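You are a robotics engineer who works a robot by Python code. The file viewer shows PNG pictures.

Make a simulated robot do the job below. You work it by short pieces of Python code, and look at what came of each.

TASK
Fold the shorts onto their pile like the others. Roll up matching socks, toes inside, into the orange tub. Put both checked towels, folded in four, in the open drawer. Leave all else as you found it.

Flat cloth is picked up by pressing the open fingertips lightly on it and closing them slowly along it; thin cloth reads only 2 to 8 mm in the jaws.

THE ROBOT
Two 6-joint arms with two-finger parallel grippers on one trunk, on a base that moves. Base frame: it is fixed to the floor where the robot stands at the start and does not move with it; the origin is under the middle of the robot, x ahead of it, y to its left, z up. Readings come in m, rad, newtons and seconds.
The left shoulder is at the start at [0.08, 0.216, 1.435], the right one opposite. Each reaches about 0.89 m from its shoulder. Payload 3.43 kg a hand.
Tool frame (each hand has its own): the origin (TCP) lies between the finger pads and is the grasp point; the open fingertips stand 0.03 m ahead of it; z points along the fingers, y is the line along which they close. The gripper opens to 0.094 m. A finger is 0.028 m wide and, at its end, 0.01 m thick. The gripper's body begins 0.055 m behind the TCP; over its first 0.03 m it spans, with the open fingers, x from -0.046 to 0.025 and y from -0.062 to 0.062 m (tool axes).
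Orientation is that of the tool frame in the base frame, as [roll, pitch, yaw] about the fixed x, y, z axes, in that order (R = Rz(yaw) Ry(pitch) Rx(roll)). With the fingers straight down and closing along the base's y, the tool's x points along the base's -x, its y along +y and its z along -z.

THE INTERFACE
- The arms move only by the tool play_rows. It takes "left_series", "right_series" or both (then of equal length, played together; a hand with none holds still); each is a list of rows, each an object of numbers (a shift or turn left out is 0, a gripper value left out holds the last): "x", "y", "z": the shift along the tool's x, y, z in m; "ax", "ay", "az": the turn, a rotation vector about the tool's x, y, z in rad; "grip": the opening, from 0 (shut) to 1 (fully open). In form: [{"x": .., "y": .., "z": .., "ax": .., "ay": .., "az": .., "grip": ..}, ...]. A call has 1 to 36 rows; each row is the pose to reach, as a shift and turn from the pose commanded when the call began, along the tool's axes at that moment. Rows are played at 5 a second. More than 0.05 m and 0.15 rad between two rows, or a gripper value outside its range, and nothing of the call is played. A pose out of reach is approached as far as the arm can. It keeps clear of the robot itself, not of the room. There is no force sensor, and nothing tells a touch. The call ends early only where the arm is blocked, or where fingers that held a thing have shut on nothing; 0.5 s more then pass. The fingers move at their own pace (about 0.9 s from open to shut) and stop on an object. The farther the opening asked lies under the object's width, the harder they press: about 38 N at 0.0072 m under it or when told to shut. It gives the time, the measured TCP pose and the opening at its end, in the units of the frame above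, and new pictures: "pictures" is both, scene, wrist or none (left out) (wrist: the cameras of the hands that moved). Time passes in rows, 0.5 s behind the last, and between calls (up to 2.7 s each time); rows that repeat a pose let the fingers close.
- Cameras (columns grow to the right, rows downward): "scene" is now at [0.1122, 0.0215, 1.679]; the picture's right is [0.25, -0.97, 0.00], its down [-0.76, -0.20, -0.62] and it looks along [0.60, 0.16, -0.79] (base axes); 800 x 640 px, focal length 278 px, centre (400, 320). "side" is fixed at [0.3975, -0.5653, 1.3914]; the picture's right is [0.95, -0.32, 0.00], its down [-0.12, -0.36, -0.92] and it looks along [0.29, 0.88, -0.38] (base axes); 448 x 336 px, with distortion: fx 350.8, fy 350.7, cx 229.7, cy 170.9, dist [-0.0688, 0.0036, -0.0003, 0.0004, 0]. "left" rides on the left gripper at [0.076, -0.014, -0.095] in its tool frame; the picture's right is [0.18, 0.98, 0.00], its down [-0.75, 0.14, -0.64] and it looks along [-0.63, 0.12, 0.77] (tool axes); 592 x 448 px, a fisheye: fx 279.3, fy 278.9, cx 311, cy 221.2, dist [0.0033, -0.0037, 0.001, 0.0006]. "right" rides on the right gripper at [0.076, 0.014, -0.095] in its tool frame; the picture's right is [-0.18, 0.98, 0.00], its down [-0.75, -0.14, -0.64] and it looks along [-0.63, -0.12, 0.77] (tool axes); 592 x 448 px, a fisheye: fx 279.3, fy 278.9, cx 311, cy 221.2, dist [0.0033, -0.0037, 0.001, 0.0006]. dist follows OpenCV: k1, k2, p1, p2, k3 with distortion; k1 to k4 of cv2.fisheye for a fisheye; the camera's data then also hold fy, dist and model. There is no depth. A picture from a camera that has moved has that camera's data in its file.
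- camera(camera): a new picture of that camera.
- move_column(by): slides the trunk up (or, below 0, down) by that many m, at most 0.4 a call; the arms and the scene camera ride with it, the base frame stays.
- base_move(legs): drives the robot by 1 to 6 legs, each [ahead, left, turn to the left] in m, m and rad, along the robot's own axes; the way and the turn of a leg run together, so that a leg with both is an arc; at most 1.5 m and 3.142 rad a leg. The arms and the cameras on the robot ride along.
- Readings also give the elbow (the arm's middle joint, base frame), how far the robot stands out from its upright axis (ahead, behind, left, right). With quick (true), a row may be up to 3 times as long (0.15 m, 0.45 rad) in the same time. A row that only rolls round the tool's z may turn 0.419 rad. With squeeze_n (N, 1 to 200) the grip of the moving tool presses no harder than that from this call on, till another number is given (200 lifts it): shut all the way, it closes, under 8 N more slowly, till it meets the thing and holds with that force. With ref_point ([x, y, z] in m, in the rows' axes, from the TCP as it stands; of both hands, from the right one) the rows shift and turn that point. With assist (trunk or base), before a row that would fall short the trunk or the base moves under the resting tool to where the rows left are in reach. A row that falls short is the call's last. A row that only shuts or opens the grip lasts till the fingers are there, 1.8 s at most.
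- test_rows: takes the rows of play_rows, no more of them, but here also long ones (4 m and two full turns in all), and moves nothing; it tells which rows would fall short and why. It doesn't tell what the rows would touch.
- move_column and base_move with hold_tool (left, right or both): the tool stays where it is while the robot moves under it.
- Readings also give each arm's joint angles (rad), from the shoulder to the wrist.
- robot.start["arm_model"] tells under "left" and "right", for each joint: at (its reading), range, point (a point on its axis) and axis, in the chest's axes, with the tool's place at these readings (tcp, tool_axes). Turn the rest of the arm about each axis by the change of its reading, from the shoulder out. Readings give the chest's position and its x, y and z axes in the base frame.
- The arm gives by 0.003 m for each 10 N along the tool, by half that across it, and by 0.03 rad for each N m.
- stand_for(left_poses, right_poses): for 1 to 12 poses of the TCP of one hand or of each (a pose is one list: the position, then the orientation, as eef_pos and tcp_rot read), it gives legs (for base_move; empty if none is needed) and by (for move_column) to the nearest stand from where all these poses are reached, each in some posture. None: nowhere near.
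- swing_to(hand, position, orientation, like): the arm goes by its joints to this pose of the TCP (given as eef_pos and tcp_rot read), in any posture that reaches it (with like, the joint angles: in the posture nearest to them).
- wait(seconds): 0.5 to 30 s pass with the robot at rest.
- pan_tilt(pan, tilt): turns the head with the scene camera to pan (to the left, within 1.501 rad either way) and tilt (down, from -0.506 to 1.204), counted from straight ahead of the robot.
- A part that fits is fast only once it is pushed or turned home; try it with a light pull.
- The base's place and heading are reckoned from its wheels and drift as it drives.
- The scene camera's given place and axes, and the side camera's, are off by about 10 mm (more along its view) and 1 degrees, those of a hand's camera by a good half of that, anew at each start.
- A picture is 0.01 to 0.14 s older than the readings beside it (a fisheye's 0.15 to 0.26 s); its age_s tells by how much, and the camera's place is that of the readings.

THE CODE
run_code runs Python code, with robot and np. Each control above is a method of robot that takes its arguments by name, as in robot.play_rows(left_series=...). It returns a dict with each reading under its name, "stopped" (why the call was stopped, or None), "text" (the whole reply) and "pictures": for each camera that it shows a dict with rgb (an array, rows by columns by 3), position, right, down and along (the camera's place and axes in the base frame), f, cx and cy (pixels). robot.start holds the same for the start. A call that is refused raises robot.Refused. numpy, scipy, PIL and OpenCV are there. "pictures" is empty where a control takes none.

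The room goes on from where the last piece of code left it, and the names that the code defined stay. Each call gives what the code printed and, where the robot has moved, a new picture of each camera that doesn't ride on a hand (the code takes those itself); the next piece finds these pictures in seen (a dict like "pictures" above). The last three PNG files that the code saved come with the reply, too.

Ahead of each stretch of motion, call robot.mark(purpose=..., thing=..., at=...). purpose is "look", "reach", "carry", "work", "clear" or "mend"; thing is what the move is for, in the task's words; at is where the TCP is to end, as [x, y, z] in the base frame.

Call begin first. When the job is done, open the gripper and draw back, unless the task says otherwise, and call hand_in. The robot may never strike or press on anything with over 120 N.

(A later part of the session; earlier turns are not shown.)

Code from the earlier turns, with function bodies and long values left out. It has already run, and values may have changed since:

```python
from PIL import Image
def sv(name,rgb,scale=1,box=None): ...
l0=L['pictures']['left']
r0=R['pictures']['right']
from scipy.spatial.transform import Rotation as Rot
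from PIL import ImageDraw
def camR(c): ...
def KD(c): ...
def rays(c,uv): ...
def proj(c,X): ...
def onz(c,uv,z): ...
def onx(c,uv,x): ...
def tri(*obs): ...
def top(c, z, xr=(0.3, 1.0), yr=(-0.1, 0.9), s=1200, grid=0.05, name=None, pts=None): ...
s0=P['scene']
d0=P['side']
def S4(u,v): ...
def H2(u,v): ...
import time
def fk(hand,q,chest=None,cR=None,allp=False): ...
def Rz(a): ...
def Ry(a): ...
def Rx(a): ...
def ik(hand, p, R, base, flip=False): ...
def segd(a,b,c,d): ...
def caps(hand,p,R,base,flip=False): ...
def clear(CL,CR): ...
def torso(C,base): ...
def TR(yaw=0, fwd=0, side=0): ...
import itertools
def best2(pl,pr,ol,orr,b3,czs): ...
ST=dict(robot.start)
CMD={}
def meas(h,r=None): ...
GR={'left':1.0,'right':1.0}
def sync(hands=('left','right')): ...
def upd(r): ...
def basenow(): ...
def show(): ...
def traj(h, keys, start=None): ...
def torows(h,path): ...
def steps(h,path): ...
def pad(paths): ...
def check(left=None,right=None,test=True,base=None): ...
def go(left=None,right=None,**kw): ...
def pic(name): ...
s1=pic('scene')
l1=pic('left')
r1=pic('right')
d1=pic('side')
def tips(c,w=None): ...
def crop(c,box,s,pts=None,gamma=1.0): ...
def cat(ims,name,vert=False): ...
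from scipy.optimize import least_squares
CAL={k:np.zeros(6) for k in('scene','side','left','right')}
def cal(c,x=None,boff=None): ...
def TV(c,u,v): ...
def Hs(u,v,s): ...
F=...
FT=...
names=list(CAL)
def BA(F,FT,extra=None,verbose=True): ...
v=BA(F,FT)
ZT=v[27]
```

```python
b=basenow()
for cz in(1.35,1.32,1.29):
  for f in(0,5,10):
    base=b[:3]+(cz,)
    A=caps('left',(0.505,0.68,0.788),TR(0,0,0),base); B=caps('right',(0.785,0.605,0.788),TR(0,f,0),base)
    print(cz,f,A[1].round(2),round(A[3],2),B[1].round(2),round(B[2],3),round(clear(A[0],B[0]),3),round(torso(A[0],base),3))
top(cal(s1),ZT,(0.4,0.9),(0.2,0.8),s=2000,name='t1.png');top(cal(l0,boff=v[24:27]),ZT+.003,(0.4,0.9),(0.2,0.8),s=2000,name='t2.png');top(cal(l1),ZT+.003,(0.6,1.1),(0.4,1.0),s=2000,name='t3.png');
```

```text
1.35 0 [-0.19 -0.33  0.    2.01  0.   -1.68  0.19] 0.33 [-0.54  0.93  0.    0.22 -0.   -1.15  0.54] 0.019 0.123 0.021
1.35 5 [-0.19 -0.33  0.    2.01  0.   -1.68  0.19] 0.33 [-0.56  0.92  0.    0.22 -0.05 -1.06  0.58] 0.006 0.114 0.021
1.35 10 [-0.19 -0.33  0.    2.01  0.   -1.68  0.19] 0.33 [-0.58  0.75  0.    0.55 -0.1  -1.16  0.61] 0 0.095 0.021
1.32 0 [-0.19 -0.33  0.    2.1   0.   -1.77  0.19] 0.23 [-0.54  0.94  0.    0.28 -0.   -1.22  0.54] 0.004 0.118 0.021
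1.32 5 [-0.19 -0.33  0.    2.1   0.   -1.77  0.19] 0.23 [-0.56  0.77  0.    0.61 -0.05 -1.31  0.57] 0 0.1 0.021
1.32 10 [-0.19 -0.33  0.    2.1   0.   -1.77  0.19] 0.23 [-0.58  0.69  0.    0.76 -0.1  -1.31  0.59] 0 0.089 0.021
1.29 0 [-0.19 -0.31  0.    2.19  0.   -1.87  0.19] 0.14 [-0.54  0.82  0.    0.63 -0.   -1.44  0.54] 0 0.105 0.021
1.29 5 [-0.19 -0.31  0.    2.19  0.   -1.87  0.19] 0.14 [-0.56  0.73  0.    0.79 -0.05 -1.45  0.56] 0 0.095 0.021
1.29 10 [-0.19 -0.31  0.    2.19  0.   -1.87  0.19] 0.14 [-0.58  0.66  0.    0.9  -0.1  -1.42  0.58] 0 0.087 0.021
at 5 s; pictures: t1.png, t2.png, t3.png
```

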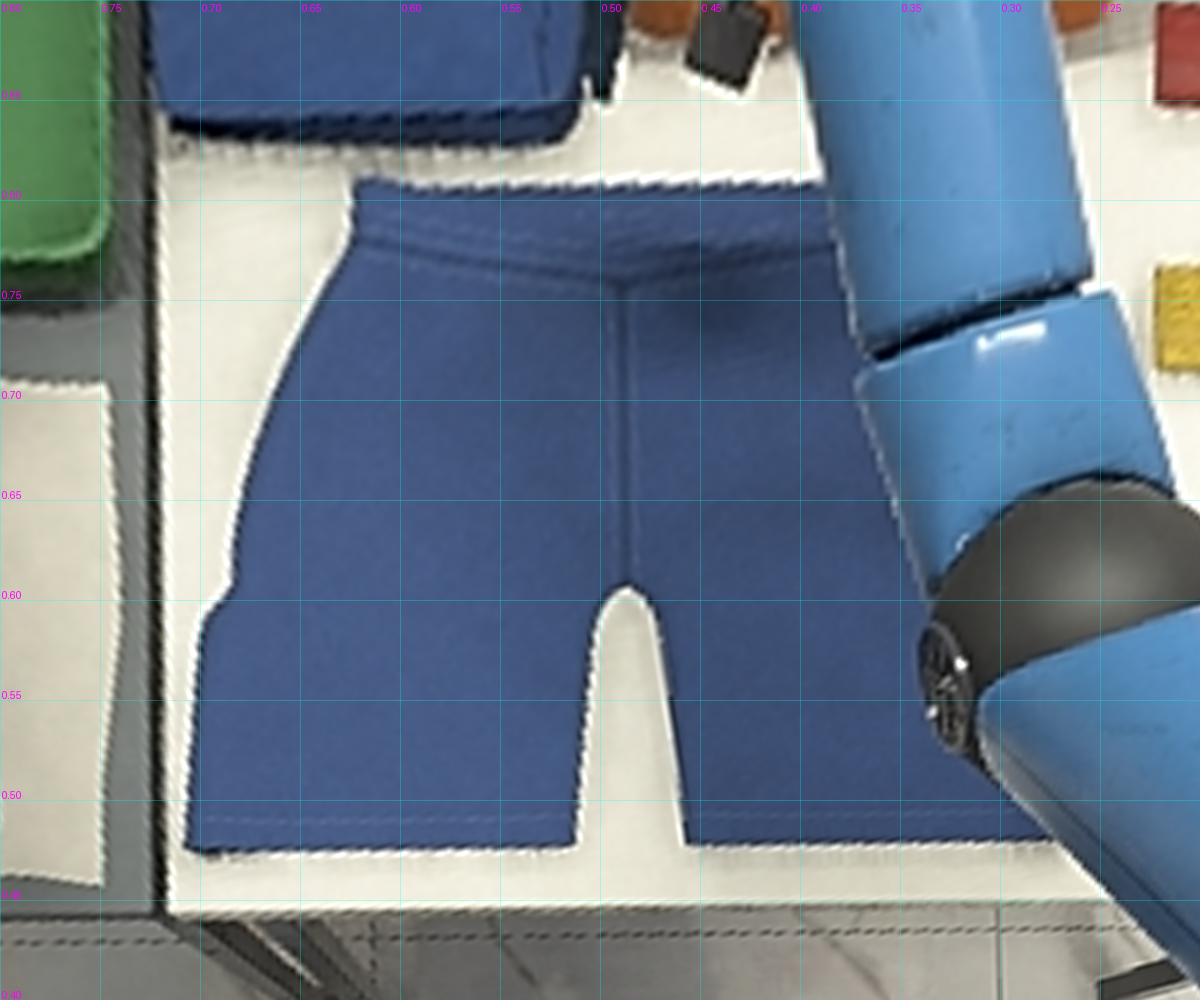

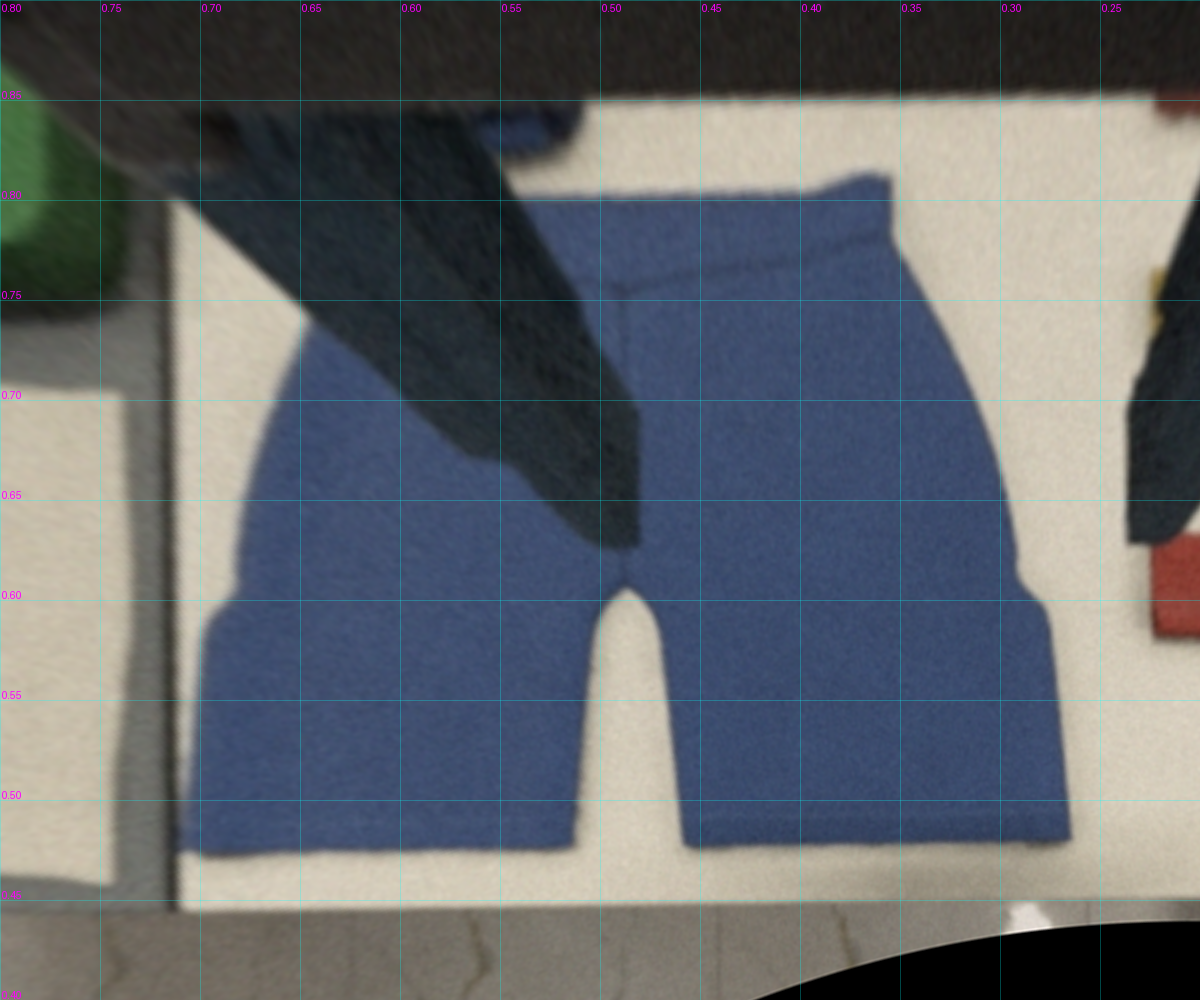

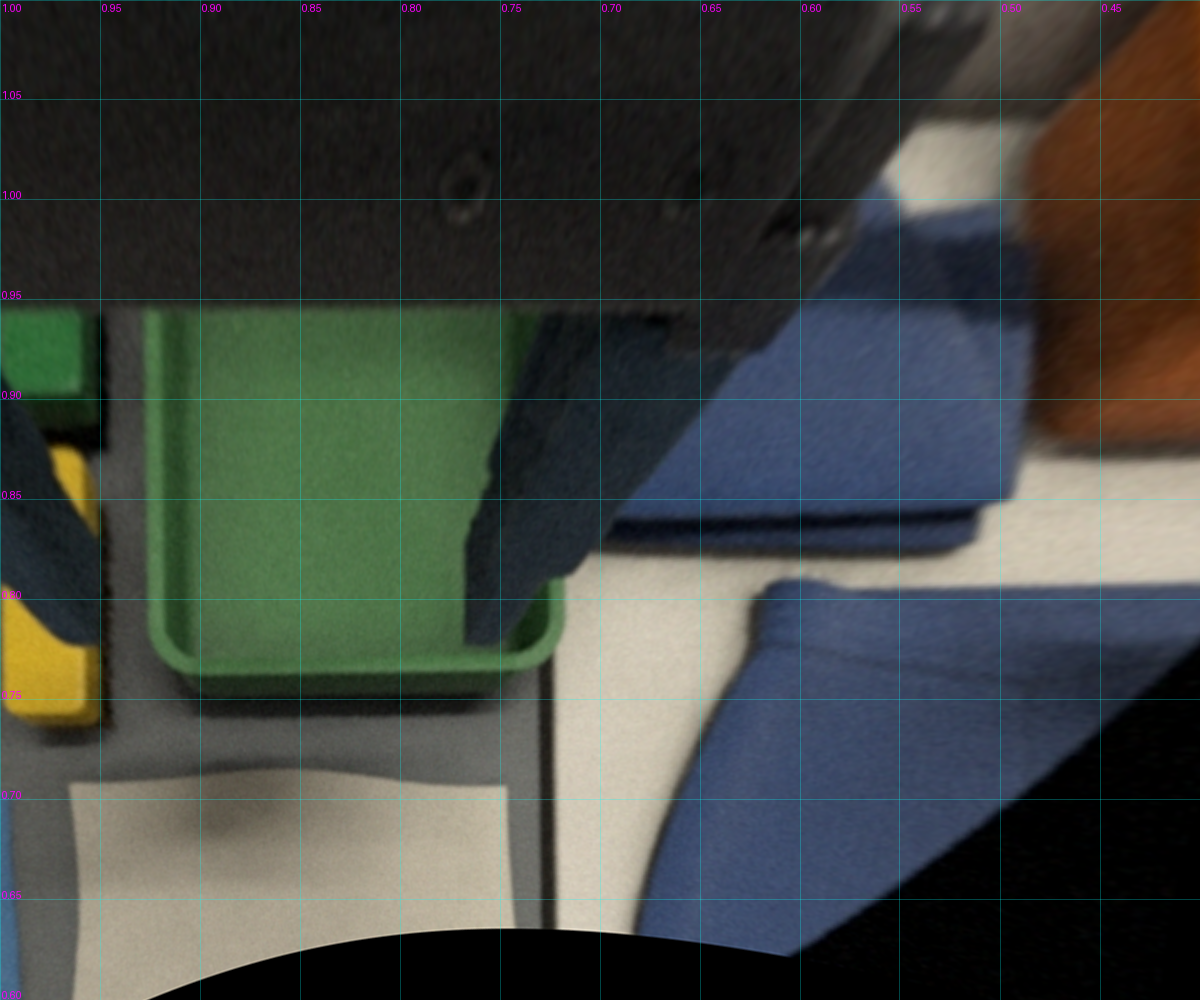

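```python
G=lambda w: w/0.094
pl=traj('left',[(11,(0.505,0.682,0.885),TR(),G(0.05))])
pr=traj('right',[(11,(0.783,0.603,0.885),TR(),G(0.05))])
check(pl,pr)
robot.mark(purpose='reach',thing='shorts',at=[0.505,0.682,0.79])
go(pl,pr)
r2=pic('right'); l2=pic('left')
c0={h:CMD[h] for h in CMD}
upd(robot.move_column(by=-0.05)); sync(); show()
r3=pic('right'); l3=pic('left'); s3=pic('scene')
sv('r.png',r2['rgb'],2.4)
top(cal(r3),ZT+.003,(0.65,1.1),(0.4,0.85),s=2400,name='t1.png');top(cal(l3),ZT+.003,(0.4,0.7),(0.5,0.85),s=2400,name='t2.png');
```

```text
rows 11 {'left': (np.float64(0.0341), 0.0), 'right': (np.float64(0.0184), 0.0)} arms/torso/joint margin/short [ 0.102  0.017 -0.046  0.   ]
left hand would fall short: row 3, 4, 5, 6, 7, 8, 9 (row 3: joint 5 at its end (1 is at the shoulder); short by 0.019 m and 0.0 rad; another posture of the arm reaches the last pose; with assist the robot looks for a place from which the rows are in reach)
t 6.4 stopped None base [0.1912, 0.5105, -0.001] chest z 1.3505
  left [0.6957 0.8241 0.9078] err mm [190.7 142.1  22.8] rot err [-0.     0.002 -0.002] w 0.082 q [0.23, 0.269, 0.0, 1.745, 0.0, -2.014, -0.23]
  right [0.7806 0.4873 0.9079] err mm [  -2.4 -115.7   22.9] rot err [-0.002  0.002 -0.002] w 0.0823 q [-0.365, 0.574, 0.0, 1.258, -0.002, -1.836, 0.365]
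wall 0.7
t 7.6 stopped None base [0.1913, 0.5105, -0.001] chest z 1.3001
  left [0.6955 0.824  0.8586] err mm [0. 0. 0.] rot err [0. 0. 0.] w 0.082 q [0.23, 0.269, 0.0, 1.747, 0.0, -2.014, -0.23]
  right [0.7808 0.4871 0.8588] err mm [0. 0. 0.] rot err [0. 0. 0.] w 0.0823 q [-0.363, 0.576, 0.0, 1.26, 0.0, -1.836, 0.365]
at 8 s; pictures: scene, side, r.png, t1.png, t2.png
```

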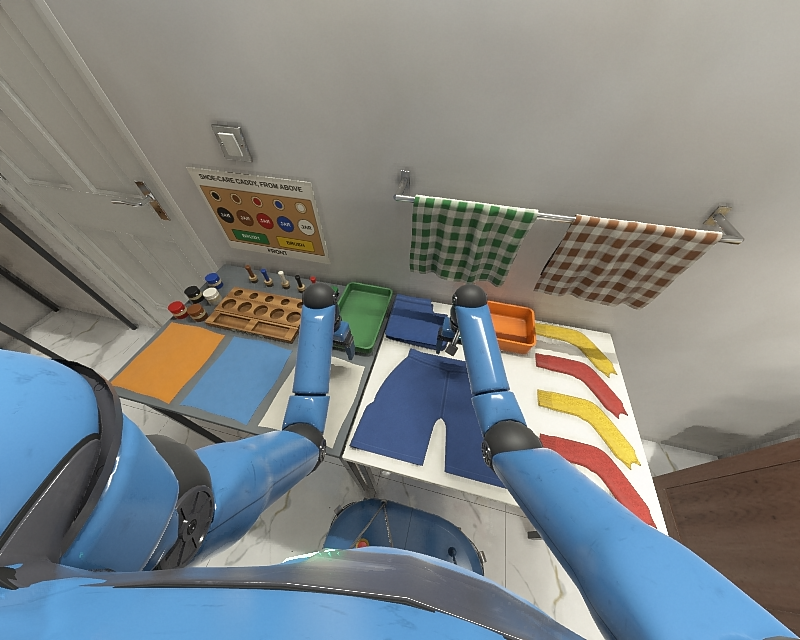

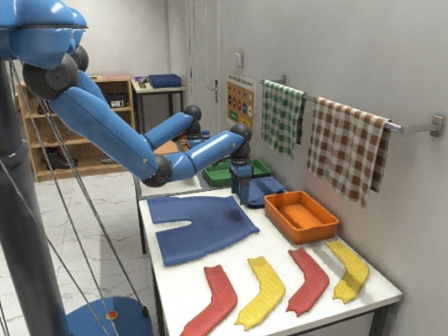

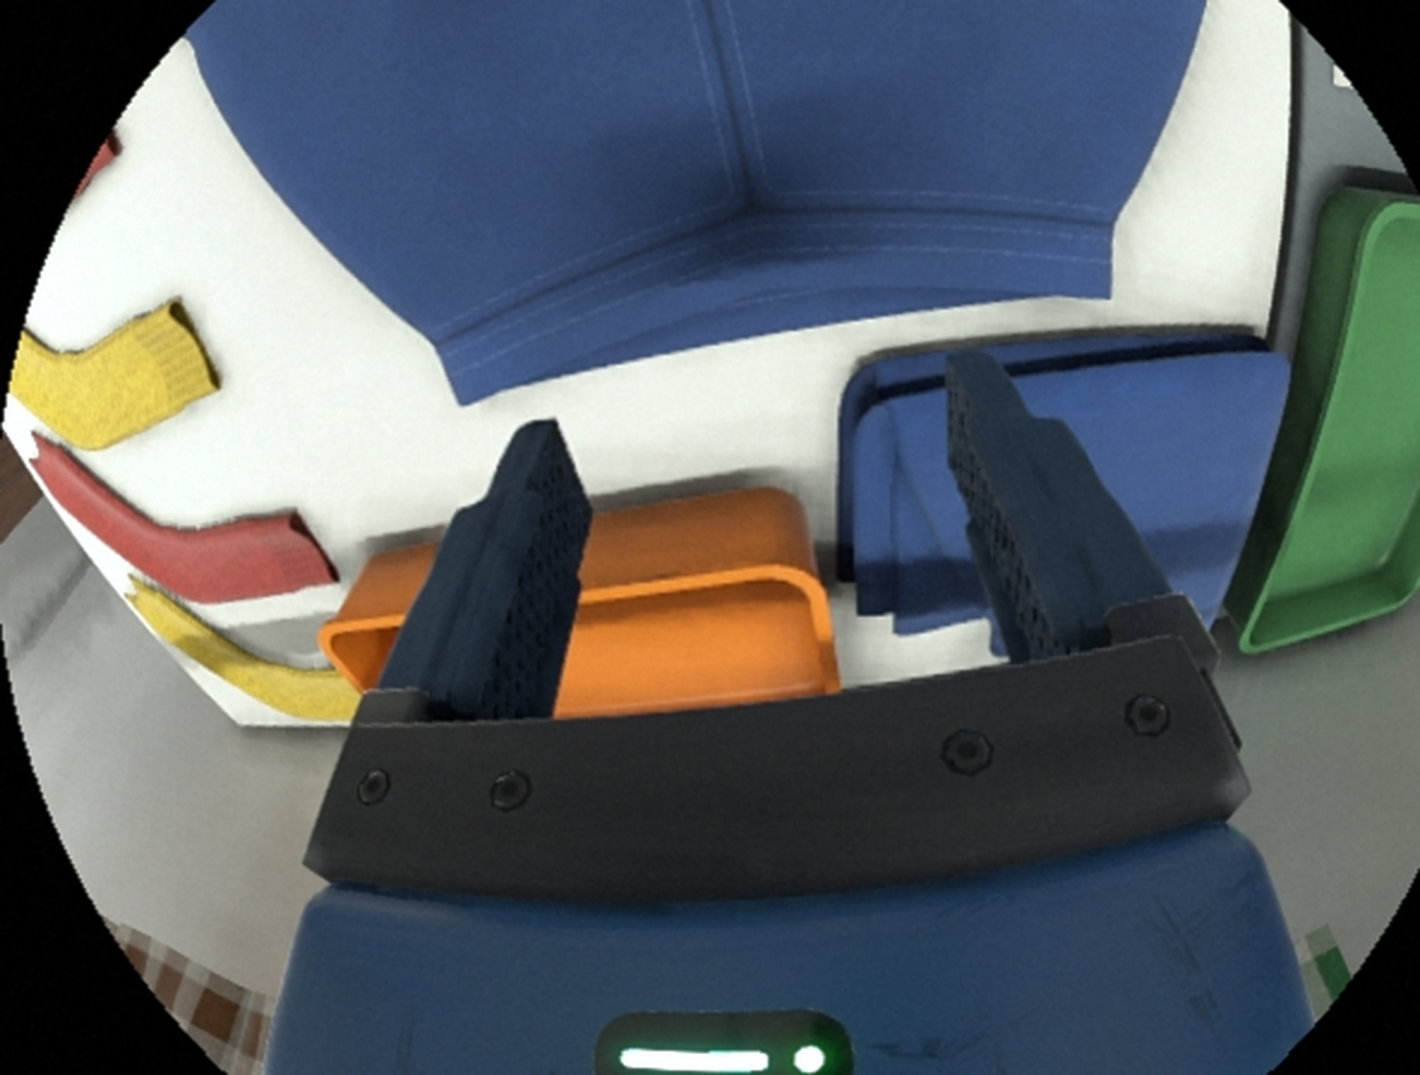

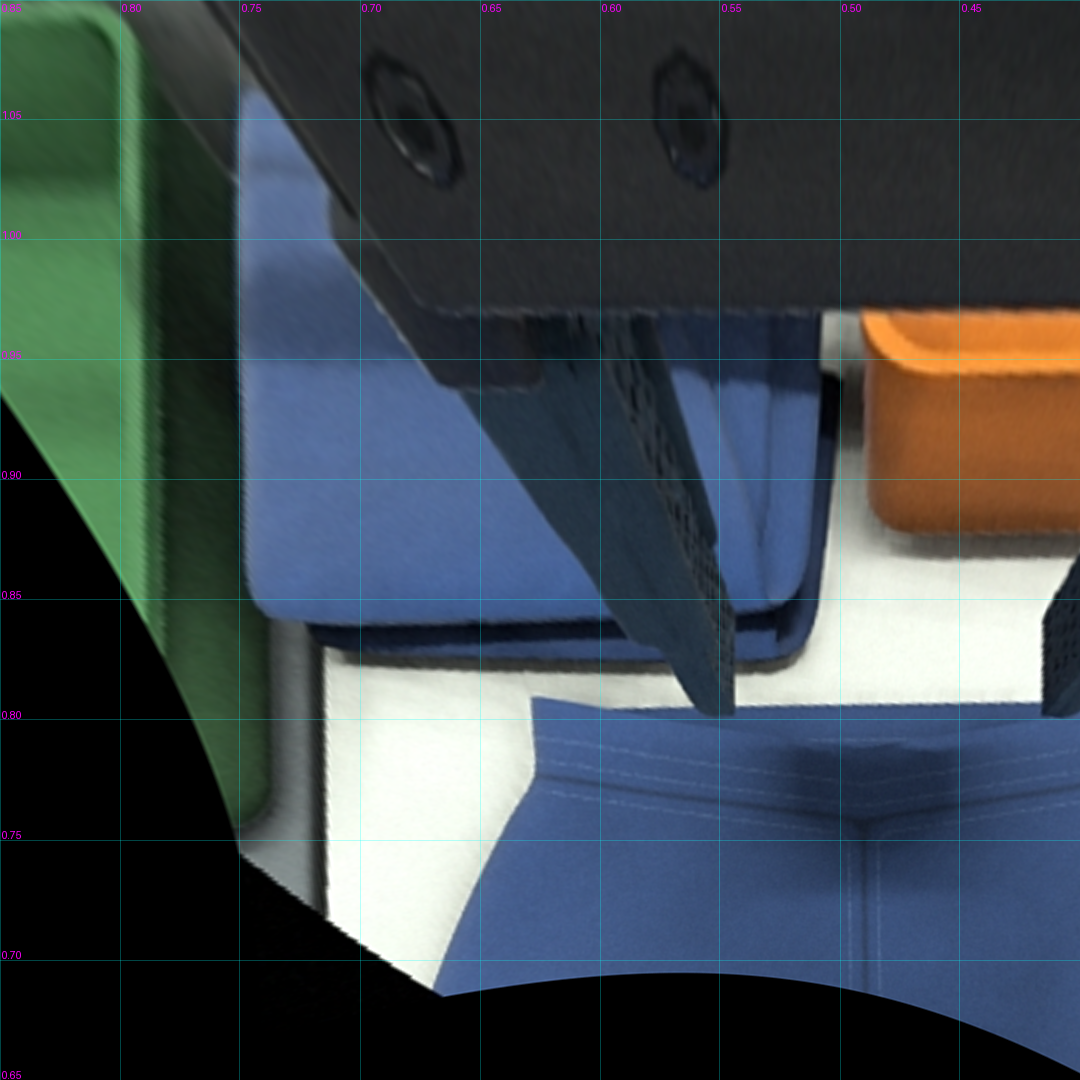

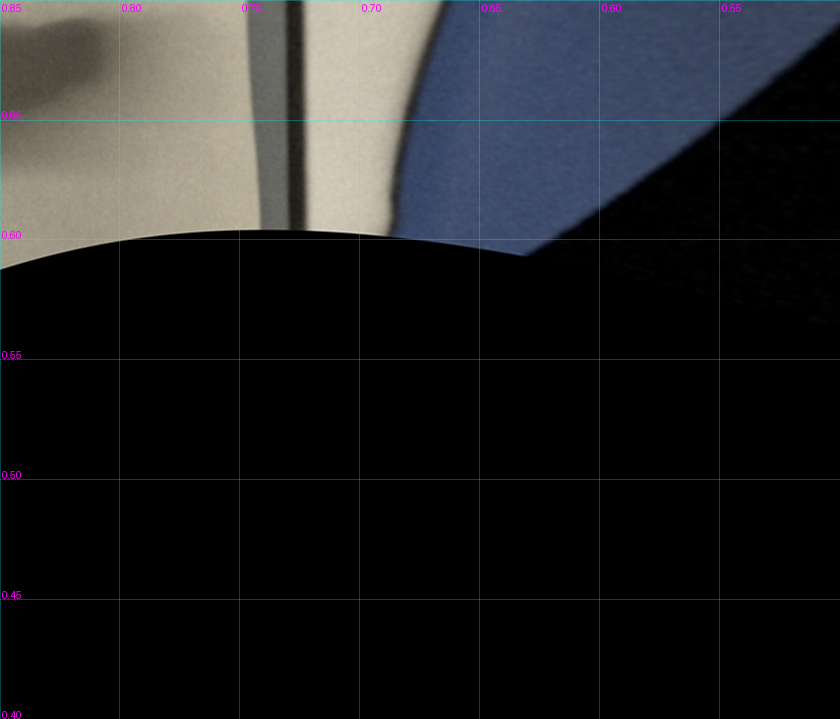

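```python
def check(left=None,right=None,test=True,base=None,quiet=False):
    paths,n=pad({h:p for h,p in(('left',left),('right',right)) if p}); base=base or basenow()
    worst=[9,9,9,0]; ok=True
    for i in range(n):
        C={}
        for h in('left','right'):
            p,R=(paths[h][i][:2] if h in paths else CMD[h])
            C[h],q,sh,mar=caps(h,p,R,base,FLIP[h])
            if h in paths: worst[1]=min(worst[1],torso(C[h],base)); worst[2]=min(worst[2],mar); worst[3]=max(worst[3],sh)
        worst[0]=min(worst[0],clear(C['left'],C['right']))
    st={h:tuple(map(float,steps(h,p))) for h,p in paths.items()}
    print('rows',n,st,'arms/torso/joint margin/short',np.round(worst,3))
    if test:
        idx=np.unique(np.linspace(0,n-1,min(n,36)).round().astype(int))
        try:
            tx=robot.test_rows(**{h+'_series':torows(h,[p[i] for i in idx]) for h,p in paths.items()})['text']; print(tx[:700])
            if 'short' in tx and 'would fall short' in tx: ok=False
        except robot.Refused as e: print('test refused',e); ok=False
    return ok
FLIP={'left':False,'right':False}
class Halt(Exception): pass
def go(left=None,right=None,force=False,tol=0.015,**kw):
    if not force and not check(left,right): raise Halt('check failed')
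    paths,n=pad({h:p for h,p in(('left',left),('right',right)) if p}); t0=time.time()
    m=int(np.ceil(n/36)); cuts=np.linspace(0,n,m+1).round().astype(int)
    for a,b in zip(cuts[:-1],cuts[1:]):
        r=upd(robot.play_rows(**{h+'_series':torows(h,p[a:b]) for h,p in paths.items()},**kw))
        for h,p in paths.items(): CMD[h]=(np.array(p[b-1][0]),p[b-1][1]); GR[h]=p[b-1][2]
        extra=[l for l in r['text'].split('\n') if l.split(':')[0] not in r]
        if extra: print('NOTE',extra)
        if r['stopped'] or any(np.linalg.norm(meas(h)[0]-CMD[h][0])>tol for h in paths):
            print('STOPPED',r['stopped']); show(); sync(paths.keys()); raise Halt('stopped')
    show(); print('wall',round(time.time()-t0,1)); return True
GR['left']=G(0.082); GR['right']=G(0.082)
pl=traj('left',[(5,(0.60,0.753,0.84),TR(0,10,0)),(11,(0.505,0.682,0.815),TR(),G(0.05))])
pr=traj('right',[(11,(0.783,0.603,0.815),TR(),G(0.05))])
robot.mark(purpose='reach',thing='shorts',at=[0.505,0.682,0.79])
go(pl,pr)
r3=pic('right'); l3=pic('left'); s3=pic('scene')
def foot(h,w=None,p=None,R=None):
    if p is None: p,R=meas(h)
    w=(ST[h+'_gripper_width'] if w is None else w)/2
    return [p+R@np.array([a,s*b,0.03]) for a in(-.014,.014) for s in(-1,1) for b in(w,w+.01)]
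sv('r.png',r3['rgb'],2)
top(cal(r3),ZT+.003,(0.68,0.92),(0.48,0.74),s=3500,grid=0.02,name='t1.png',pts=foot('right'));top(cal(l3),ZT+.003,(0.42,0.64),(0.56,0.8),s=3500,grid=0.02,name='t2.png',pts=foot('left'));
```

```text
rows 11 {'left': (0.0283, 0.046), 'right': (0.0149, 0.0)} arms/torso/joint margin/short [0.103 0.013 0.013 0.   ]
every row is in reach
t 10.1 stopped None base [0.1913, 0.5105, -0.001] chest z 1.3001
  left [0.5045 0.6822 0.8134] err mm [-0.5  0.2 -1.6] rot err [ 0.006 -0.004  0.002] w 0.0503 q [-0.188, -0.309, 0.0, 2.232, -0.007, -1.922, 0.188]
  right [0.7823 0.6032 0.8141] err mm [-0.7  0.2 -0.9] rot err [-0.002  0.004  0.004] w 0.0503 q [-0.545, 0.782, 0.0, 0.749, 0.0, -1.534, 0.541]
wall 1.7
at 10 s; pictures: scene, side, r.png, t1.png, t2.png
```

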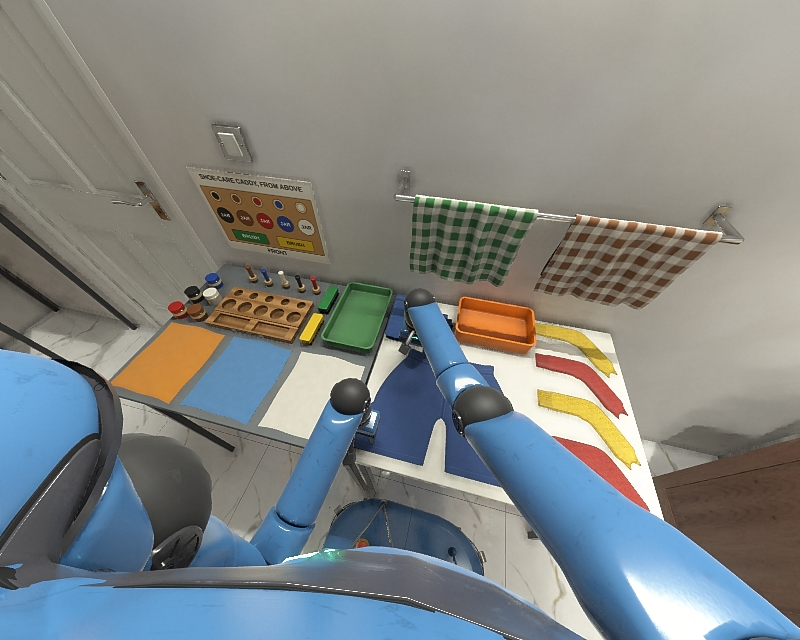

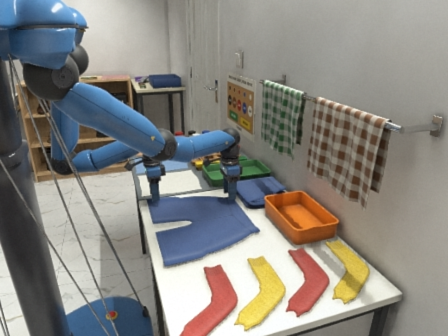

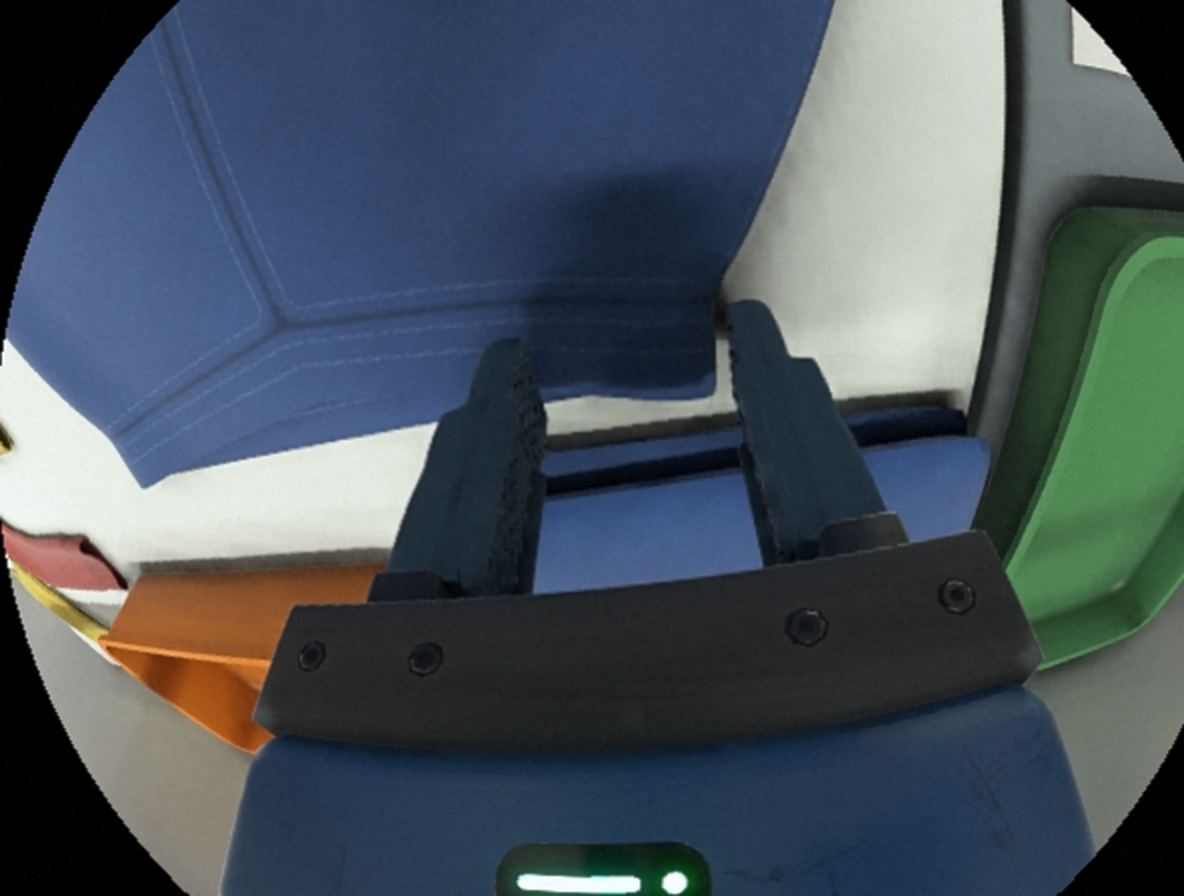

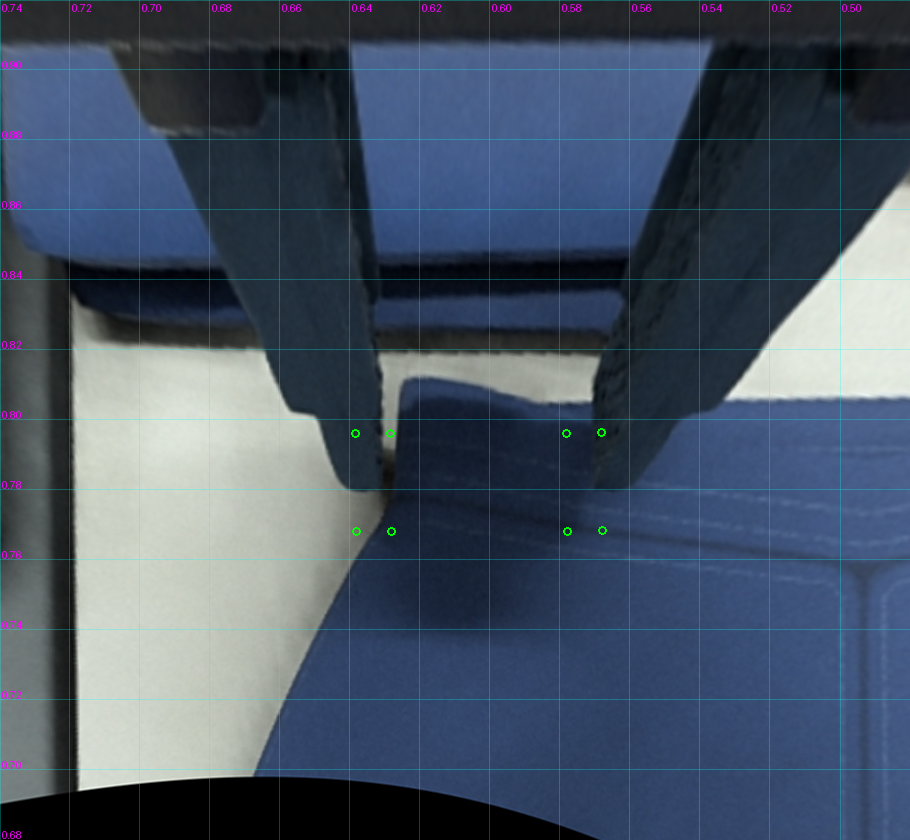

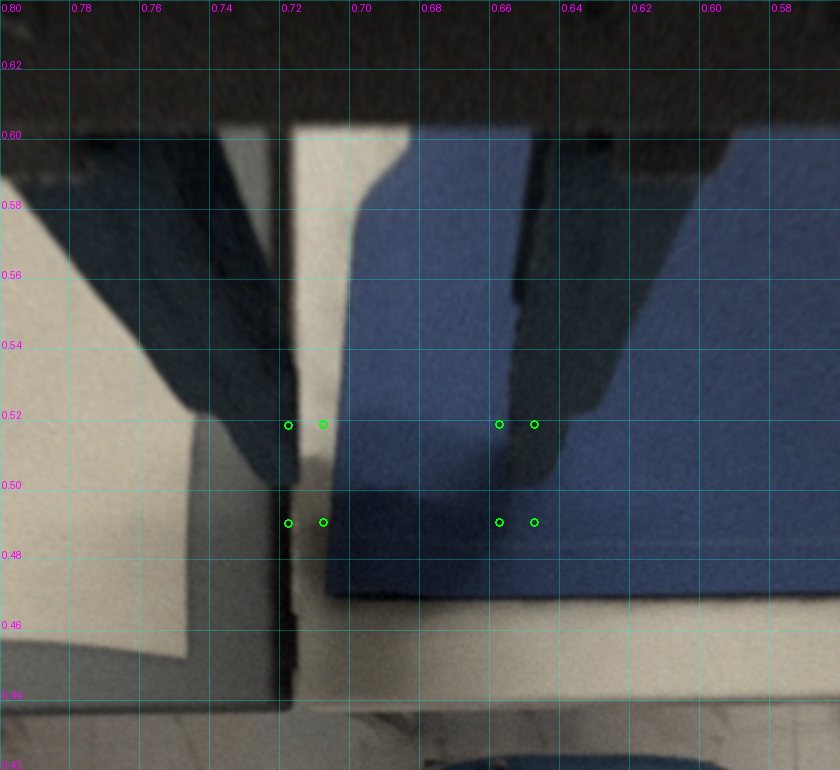

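```python
pl=traj('left',[(5,(0.503,0.683,0.7885))]); pr=traj('right',[(5,(0.785,0.607,0.7885))])
go(pl,pr)
r4=pic('right'); l4=pic('left'); d4=pic('side')
cat([crop(r4,(180,60,480,300),2.5,None,0.7),crop(l4,(150,60,450,300),2.5,None,0.7)],'r.png')
```

```text
rows 5 {'left': (0.007, 0.0), 'right': (0.0071, 0.0)} arms/torso/joint margin/short [0.104 0.021 0.093 0.   ]
every row is in reach
t 11.3 stopped None base [0.1912, 0.5105, -0.001] chest z 1.3006
  left [0.503  0.6829 0.7918] err mm [ 0.  -0.1  3.3] rot err [-0.004 -0.009  0.002] w 0.0503 q [-0.175, -0.326, 0.0, 2.173, 0.003, -1.838, 0.178]
  right [0.7843 0.6066 0.7925] err mm [-0.7 -0.4  4. ] rot err [-0.006 -0.     0.002] w 0.0503 q [-0.55, 0.852, 0.0, 0.538, -0.003, -1.395, 0.546]
wall 4.5
at 11 s; pictures: scene, side, r.png
```

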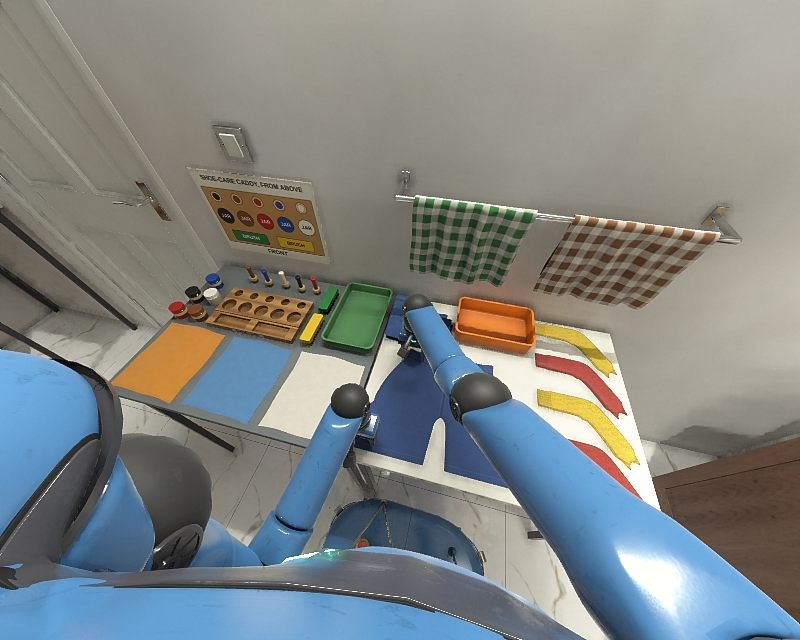

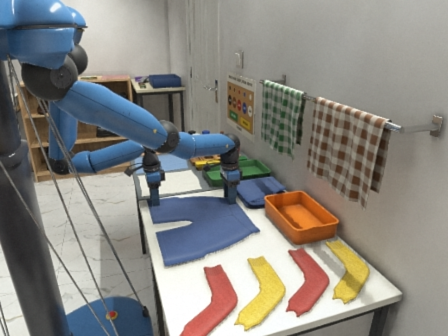

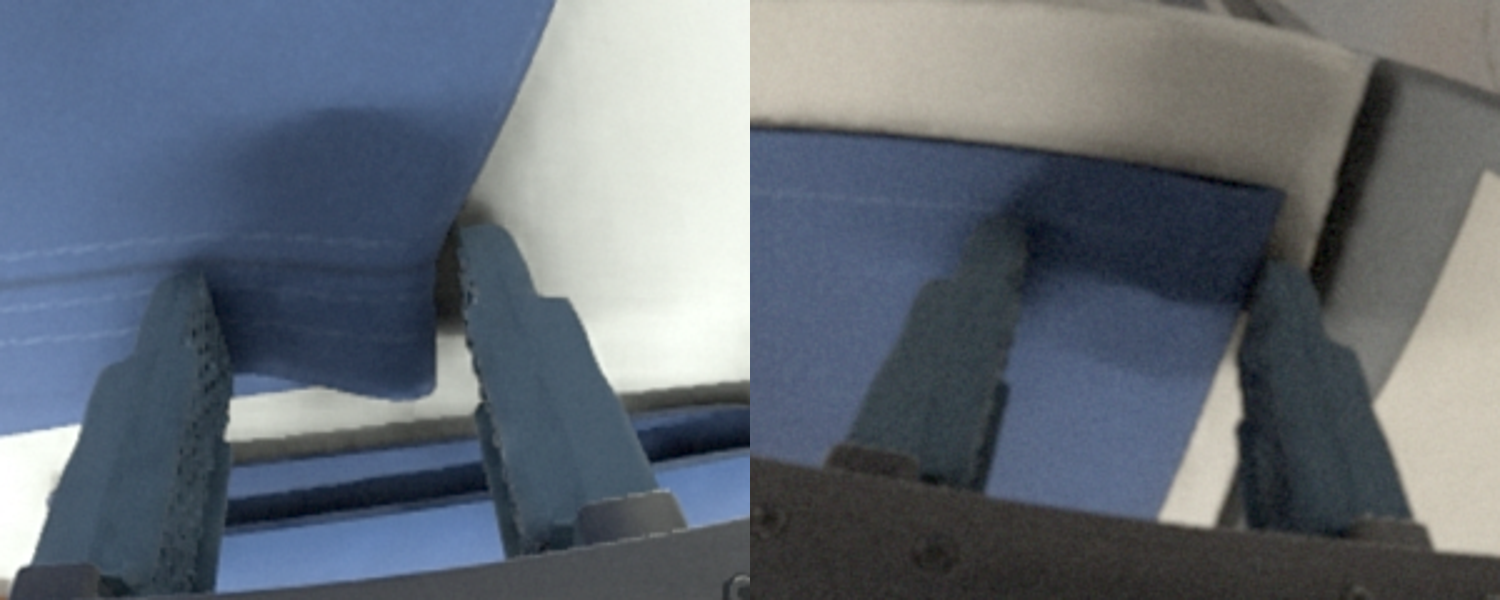

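```python
def pinch(h,shift,n=7,z=None,hold=2,wend=0.014):
    p,R=CMD[h]; w0=GR[h]*0.094; out=[]; shift=np.array(shift,float)
    for i in range(1,n+1):
        w=w0+(wend-w0)*i/n; f=max(0,(i-1)/n)*(w0-wend)/w0
        q=p+shift*f
        if z is not None: q[2]=z
        out.append((q,R,G(w)))
    q=p+shift
    if z is not None: q[2]=z
    return out+[(q,R,0.0)]*hold
robot.mark(purpose='work',thing='shorts',at=[0.503,0.661,0.79])
go(pinch('left',(0,-0.022,0),z=0.790),pinch('right',(0,-0.022,0),z=0.7905))
r4=pic('right'); l4=pic('left'); d4=pic('side')
cat([crop(r4,(180,60,480,300),2.5,None,0.7),crop(l4,(150,60,450,300),2.5,None,0.7)],'r.png')
```

```text
rows 9 {'left': (0.0084, 0.0), 'right': (0.0084, 0.0)} arms/torso/joint margin/short [0.101 0.021 0.161 0.   ]
every row is in reach
t 13.5 stopped None base [0.1913, 0.5106, -0.001] chest z 1.3002
  left [0.5032 0.6618 0.792 ] err mm [0.2 0.8 2. ] rot err [ 0.004 -0.011 -0.002] w 0.0053 q [-0.272, -0.312, 0.0, 2.166, -0.007, -1.845, 0.271]
  right [0.7842 0.5864 0.7931] err mm [-0.8  1.4  2.6] rot err [ 0.006 -0.003  0.004] w 0.005 q [-0.517, 0.761, 0.0, 0.719, 0.003, -1.475, 0.513]
wall 16.2
at 13 s; pictures: scene, side, r.png
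```

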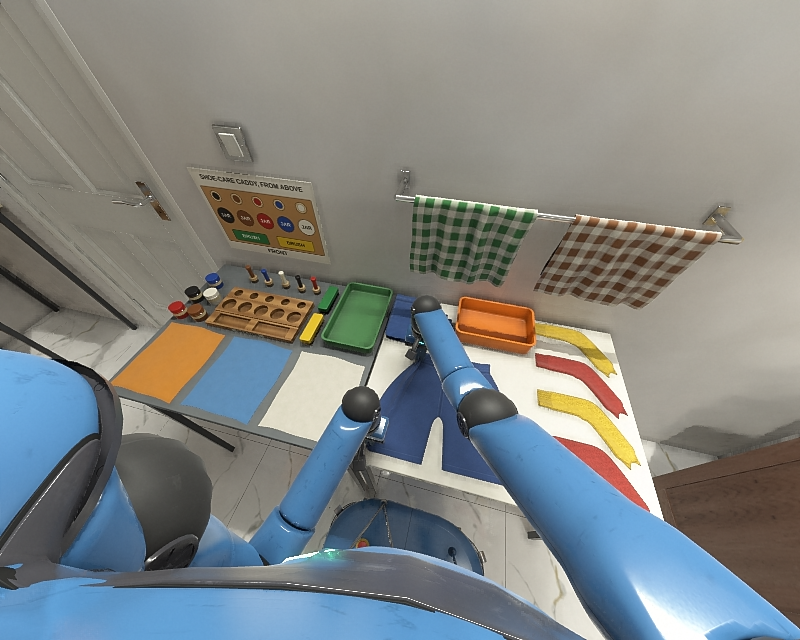

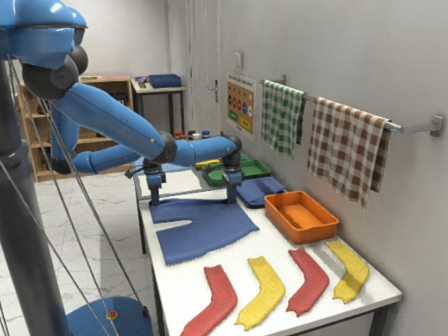

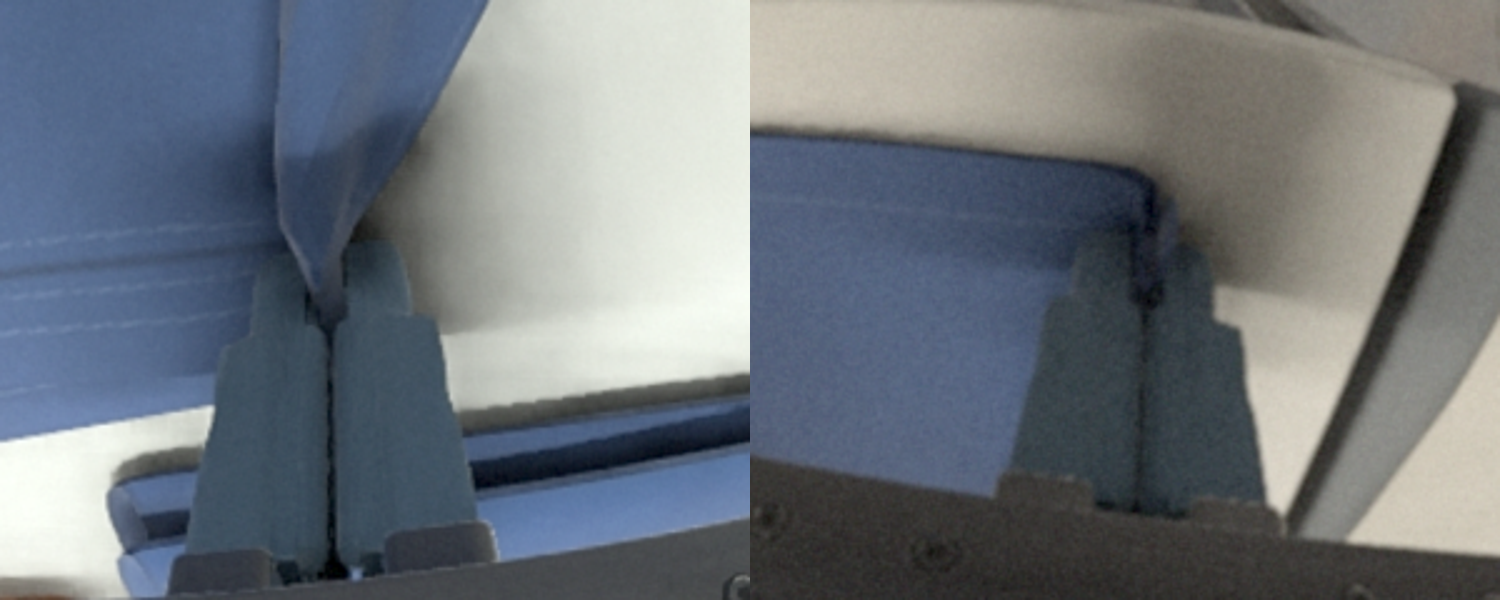

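```python
def tcp(tip,R): return np.array(tip,float)-0.03*R[:,2]
base=basenow()
for yl in(0.44,0.42,0.40,0.37,0.34,0.32):
    out=[]
    for ol in itertools.product((0,),(0,15,30,45),(-45,-30,-15,0)):
        A=caps('left',tcp((0.505,yl,0.77+max(0,(yl-0.32))*0.6),TR(*ol)),TR(*ol),base)
        if A[2]>0 or A[3]<0.03: continue
        for orr in itertools.product((0,),(0,),(0,20,35)):
            B=caps('right',tcp((0.785,0.404,0.772),TR(*orr)),TR(*orr),base)
            out.append((round(clear(A[0],B[0]),3),round(torso(A[0],base),3),ol,orr))
    out.sort(key=lambda a:-min(a[0],a[1]+0.02)); print(yl,[(float(a),float(b),c,d) for a,b,c,d in out[:3]])
```

```text
0.44 [(0.055, 0.027, (0, 0, -45), (0, 0, 0)), (0.087, 0.027, (0, 0, -45), (0, 0, 20)), (0.107, 0.027, (0, 0, -45), (0, 0, 35))]
0.42 [(0.072, 0.026, (0, 0, -45), (0, 0, 20)), (0.091, 0.026, (0, 0, -45), (0, 0, 35)), (0.043, 0.026, (0, 0, -45), (0, 0, 0))]
0.4 [(0.059, 0.024, (0, 0, -45), (0, 0, 20)), (0.077, 0.024, (0, 0, -45), (0, 0, 35)), (0.048, 0.019, (0, 0, -30), (0, 0, 35))]
0.37 [(0.044, 0.021, (0, 0, -45), (0, 0, 20)), (0.06, 0.021, (0, 0, -45), (0, 0, 35)), (0.033, 0.014, (0, 0, -30), (0, 0, 35))]
0.34 [(0.049, 0.018, (0, 0, -45), (0, 0, 35)), (0.036, 0.018, (0, 0, -45), (0, 0, 20)), (0.026, 0.018, (0, 0, -45), (0, 0, 0))]
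0.32 [(0.036, 0.015, (0, 0, -45), (0, 0, 20)), (0.047, 0.015, (0, 0, -45), (0, 0, 35)), (0.031, 0.015, (0, 0, -45), (0, 0, 0))]
at 13 s; pictures: none, as the robot has not moved
```

```python
def K(t,tip,o=(0,0,0),g=None):
    R=TR(*o) if not isinstance(o,np.ndarray) else o
    return (t,tcp(tip,R),R,g)
pl=traj('left',[K(5,(0.505,0.615,0.84),(0,12,-10)),K(11,(0.506,0.50,0.885),(0,12,-28)),K(19,(0.506,0.385,0.83),(0,3,-35))])
pr=traj('right',[K(5,(0.784,0.56,0.805),(0,0,5)),K(11,(0.784,0.495,0.832),(0,0,20)),K(15,(0.784,0.44,0.812),(0,0,32)),K(19,(0.785,0.404,0.778),(0,0,40))])
robot.mark(purpose='work',thing='shorts',at=[0.506,0.40,0.85])
go(pl,pr)
r4=pic('right'); l4=pic('left'); d4=pic('side'); s4=pic('scene')
cat([crop(r4,(0,0,592,448),1.3,None,0.7),crop(l4,(0,0,592,448),1.3,None,0.7)],'r.png')
crop(d4,(120,150,300,290),6).save('d.png')
```

```text
rows 19 {'left': (0.0213, 0.068), 'right': (0.0175, 0.056)} arms/torso/joint margin/short [0.044 0.018 0.095 0.   ]
every row is in reach
t 17.6 stopped None base [0.1913, 0.5105, -0.001] chest z 1.3001
  left [0.5043 0.4024 0.8522] err mm [-0.1  0.2 -2.3] rot err [ 0.001 -0.001 -0.   ] w 0.005 q [-0.747, -0.12, 0.0, 2.073, 0.394, -1.478, 0.826]
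  right [0.7847 0.384  0.8004] err mm [-0.3 -0.7 -0.6] rot err [-0.002 -0.     0.002] w 0.005 q [0.079, 0.469, 0.0, 1.105, 0.695, -1.627, -0.061]
wall 38.1
at 18 s; pictures: scene, side, r.png, d.png
```

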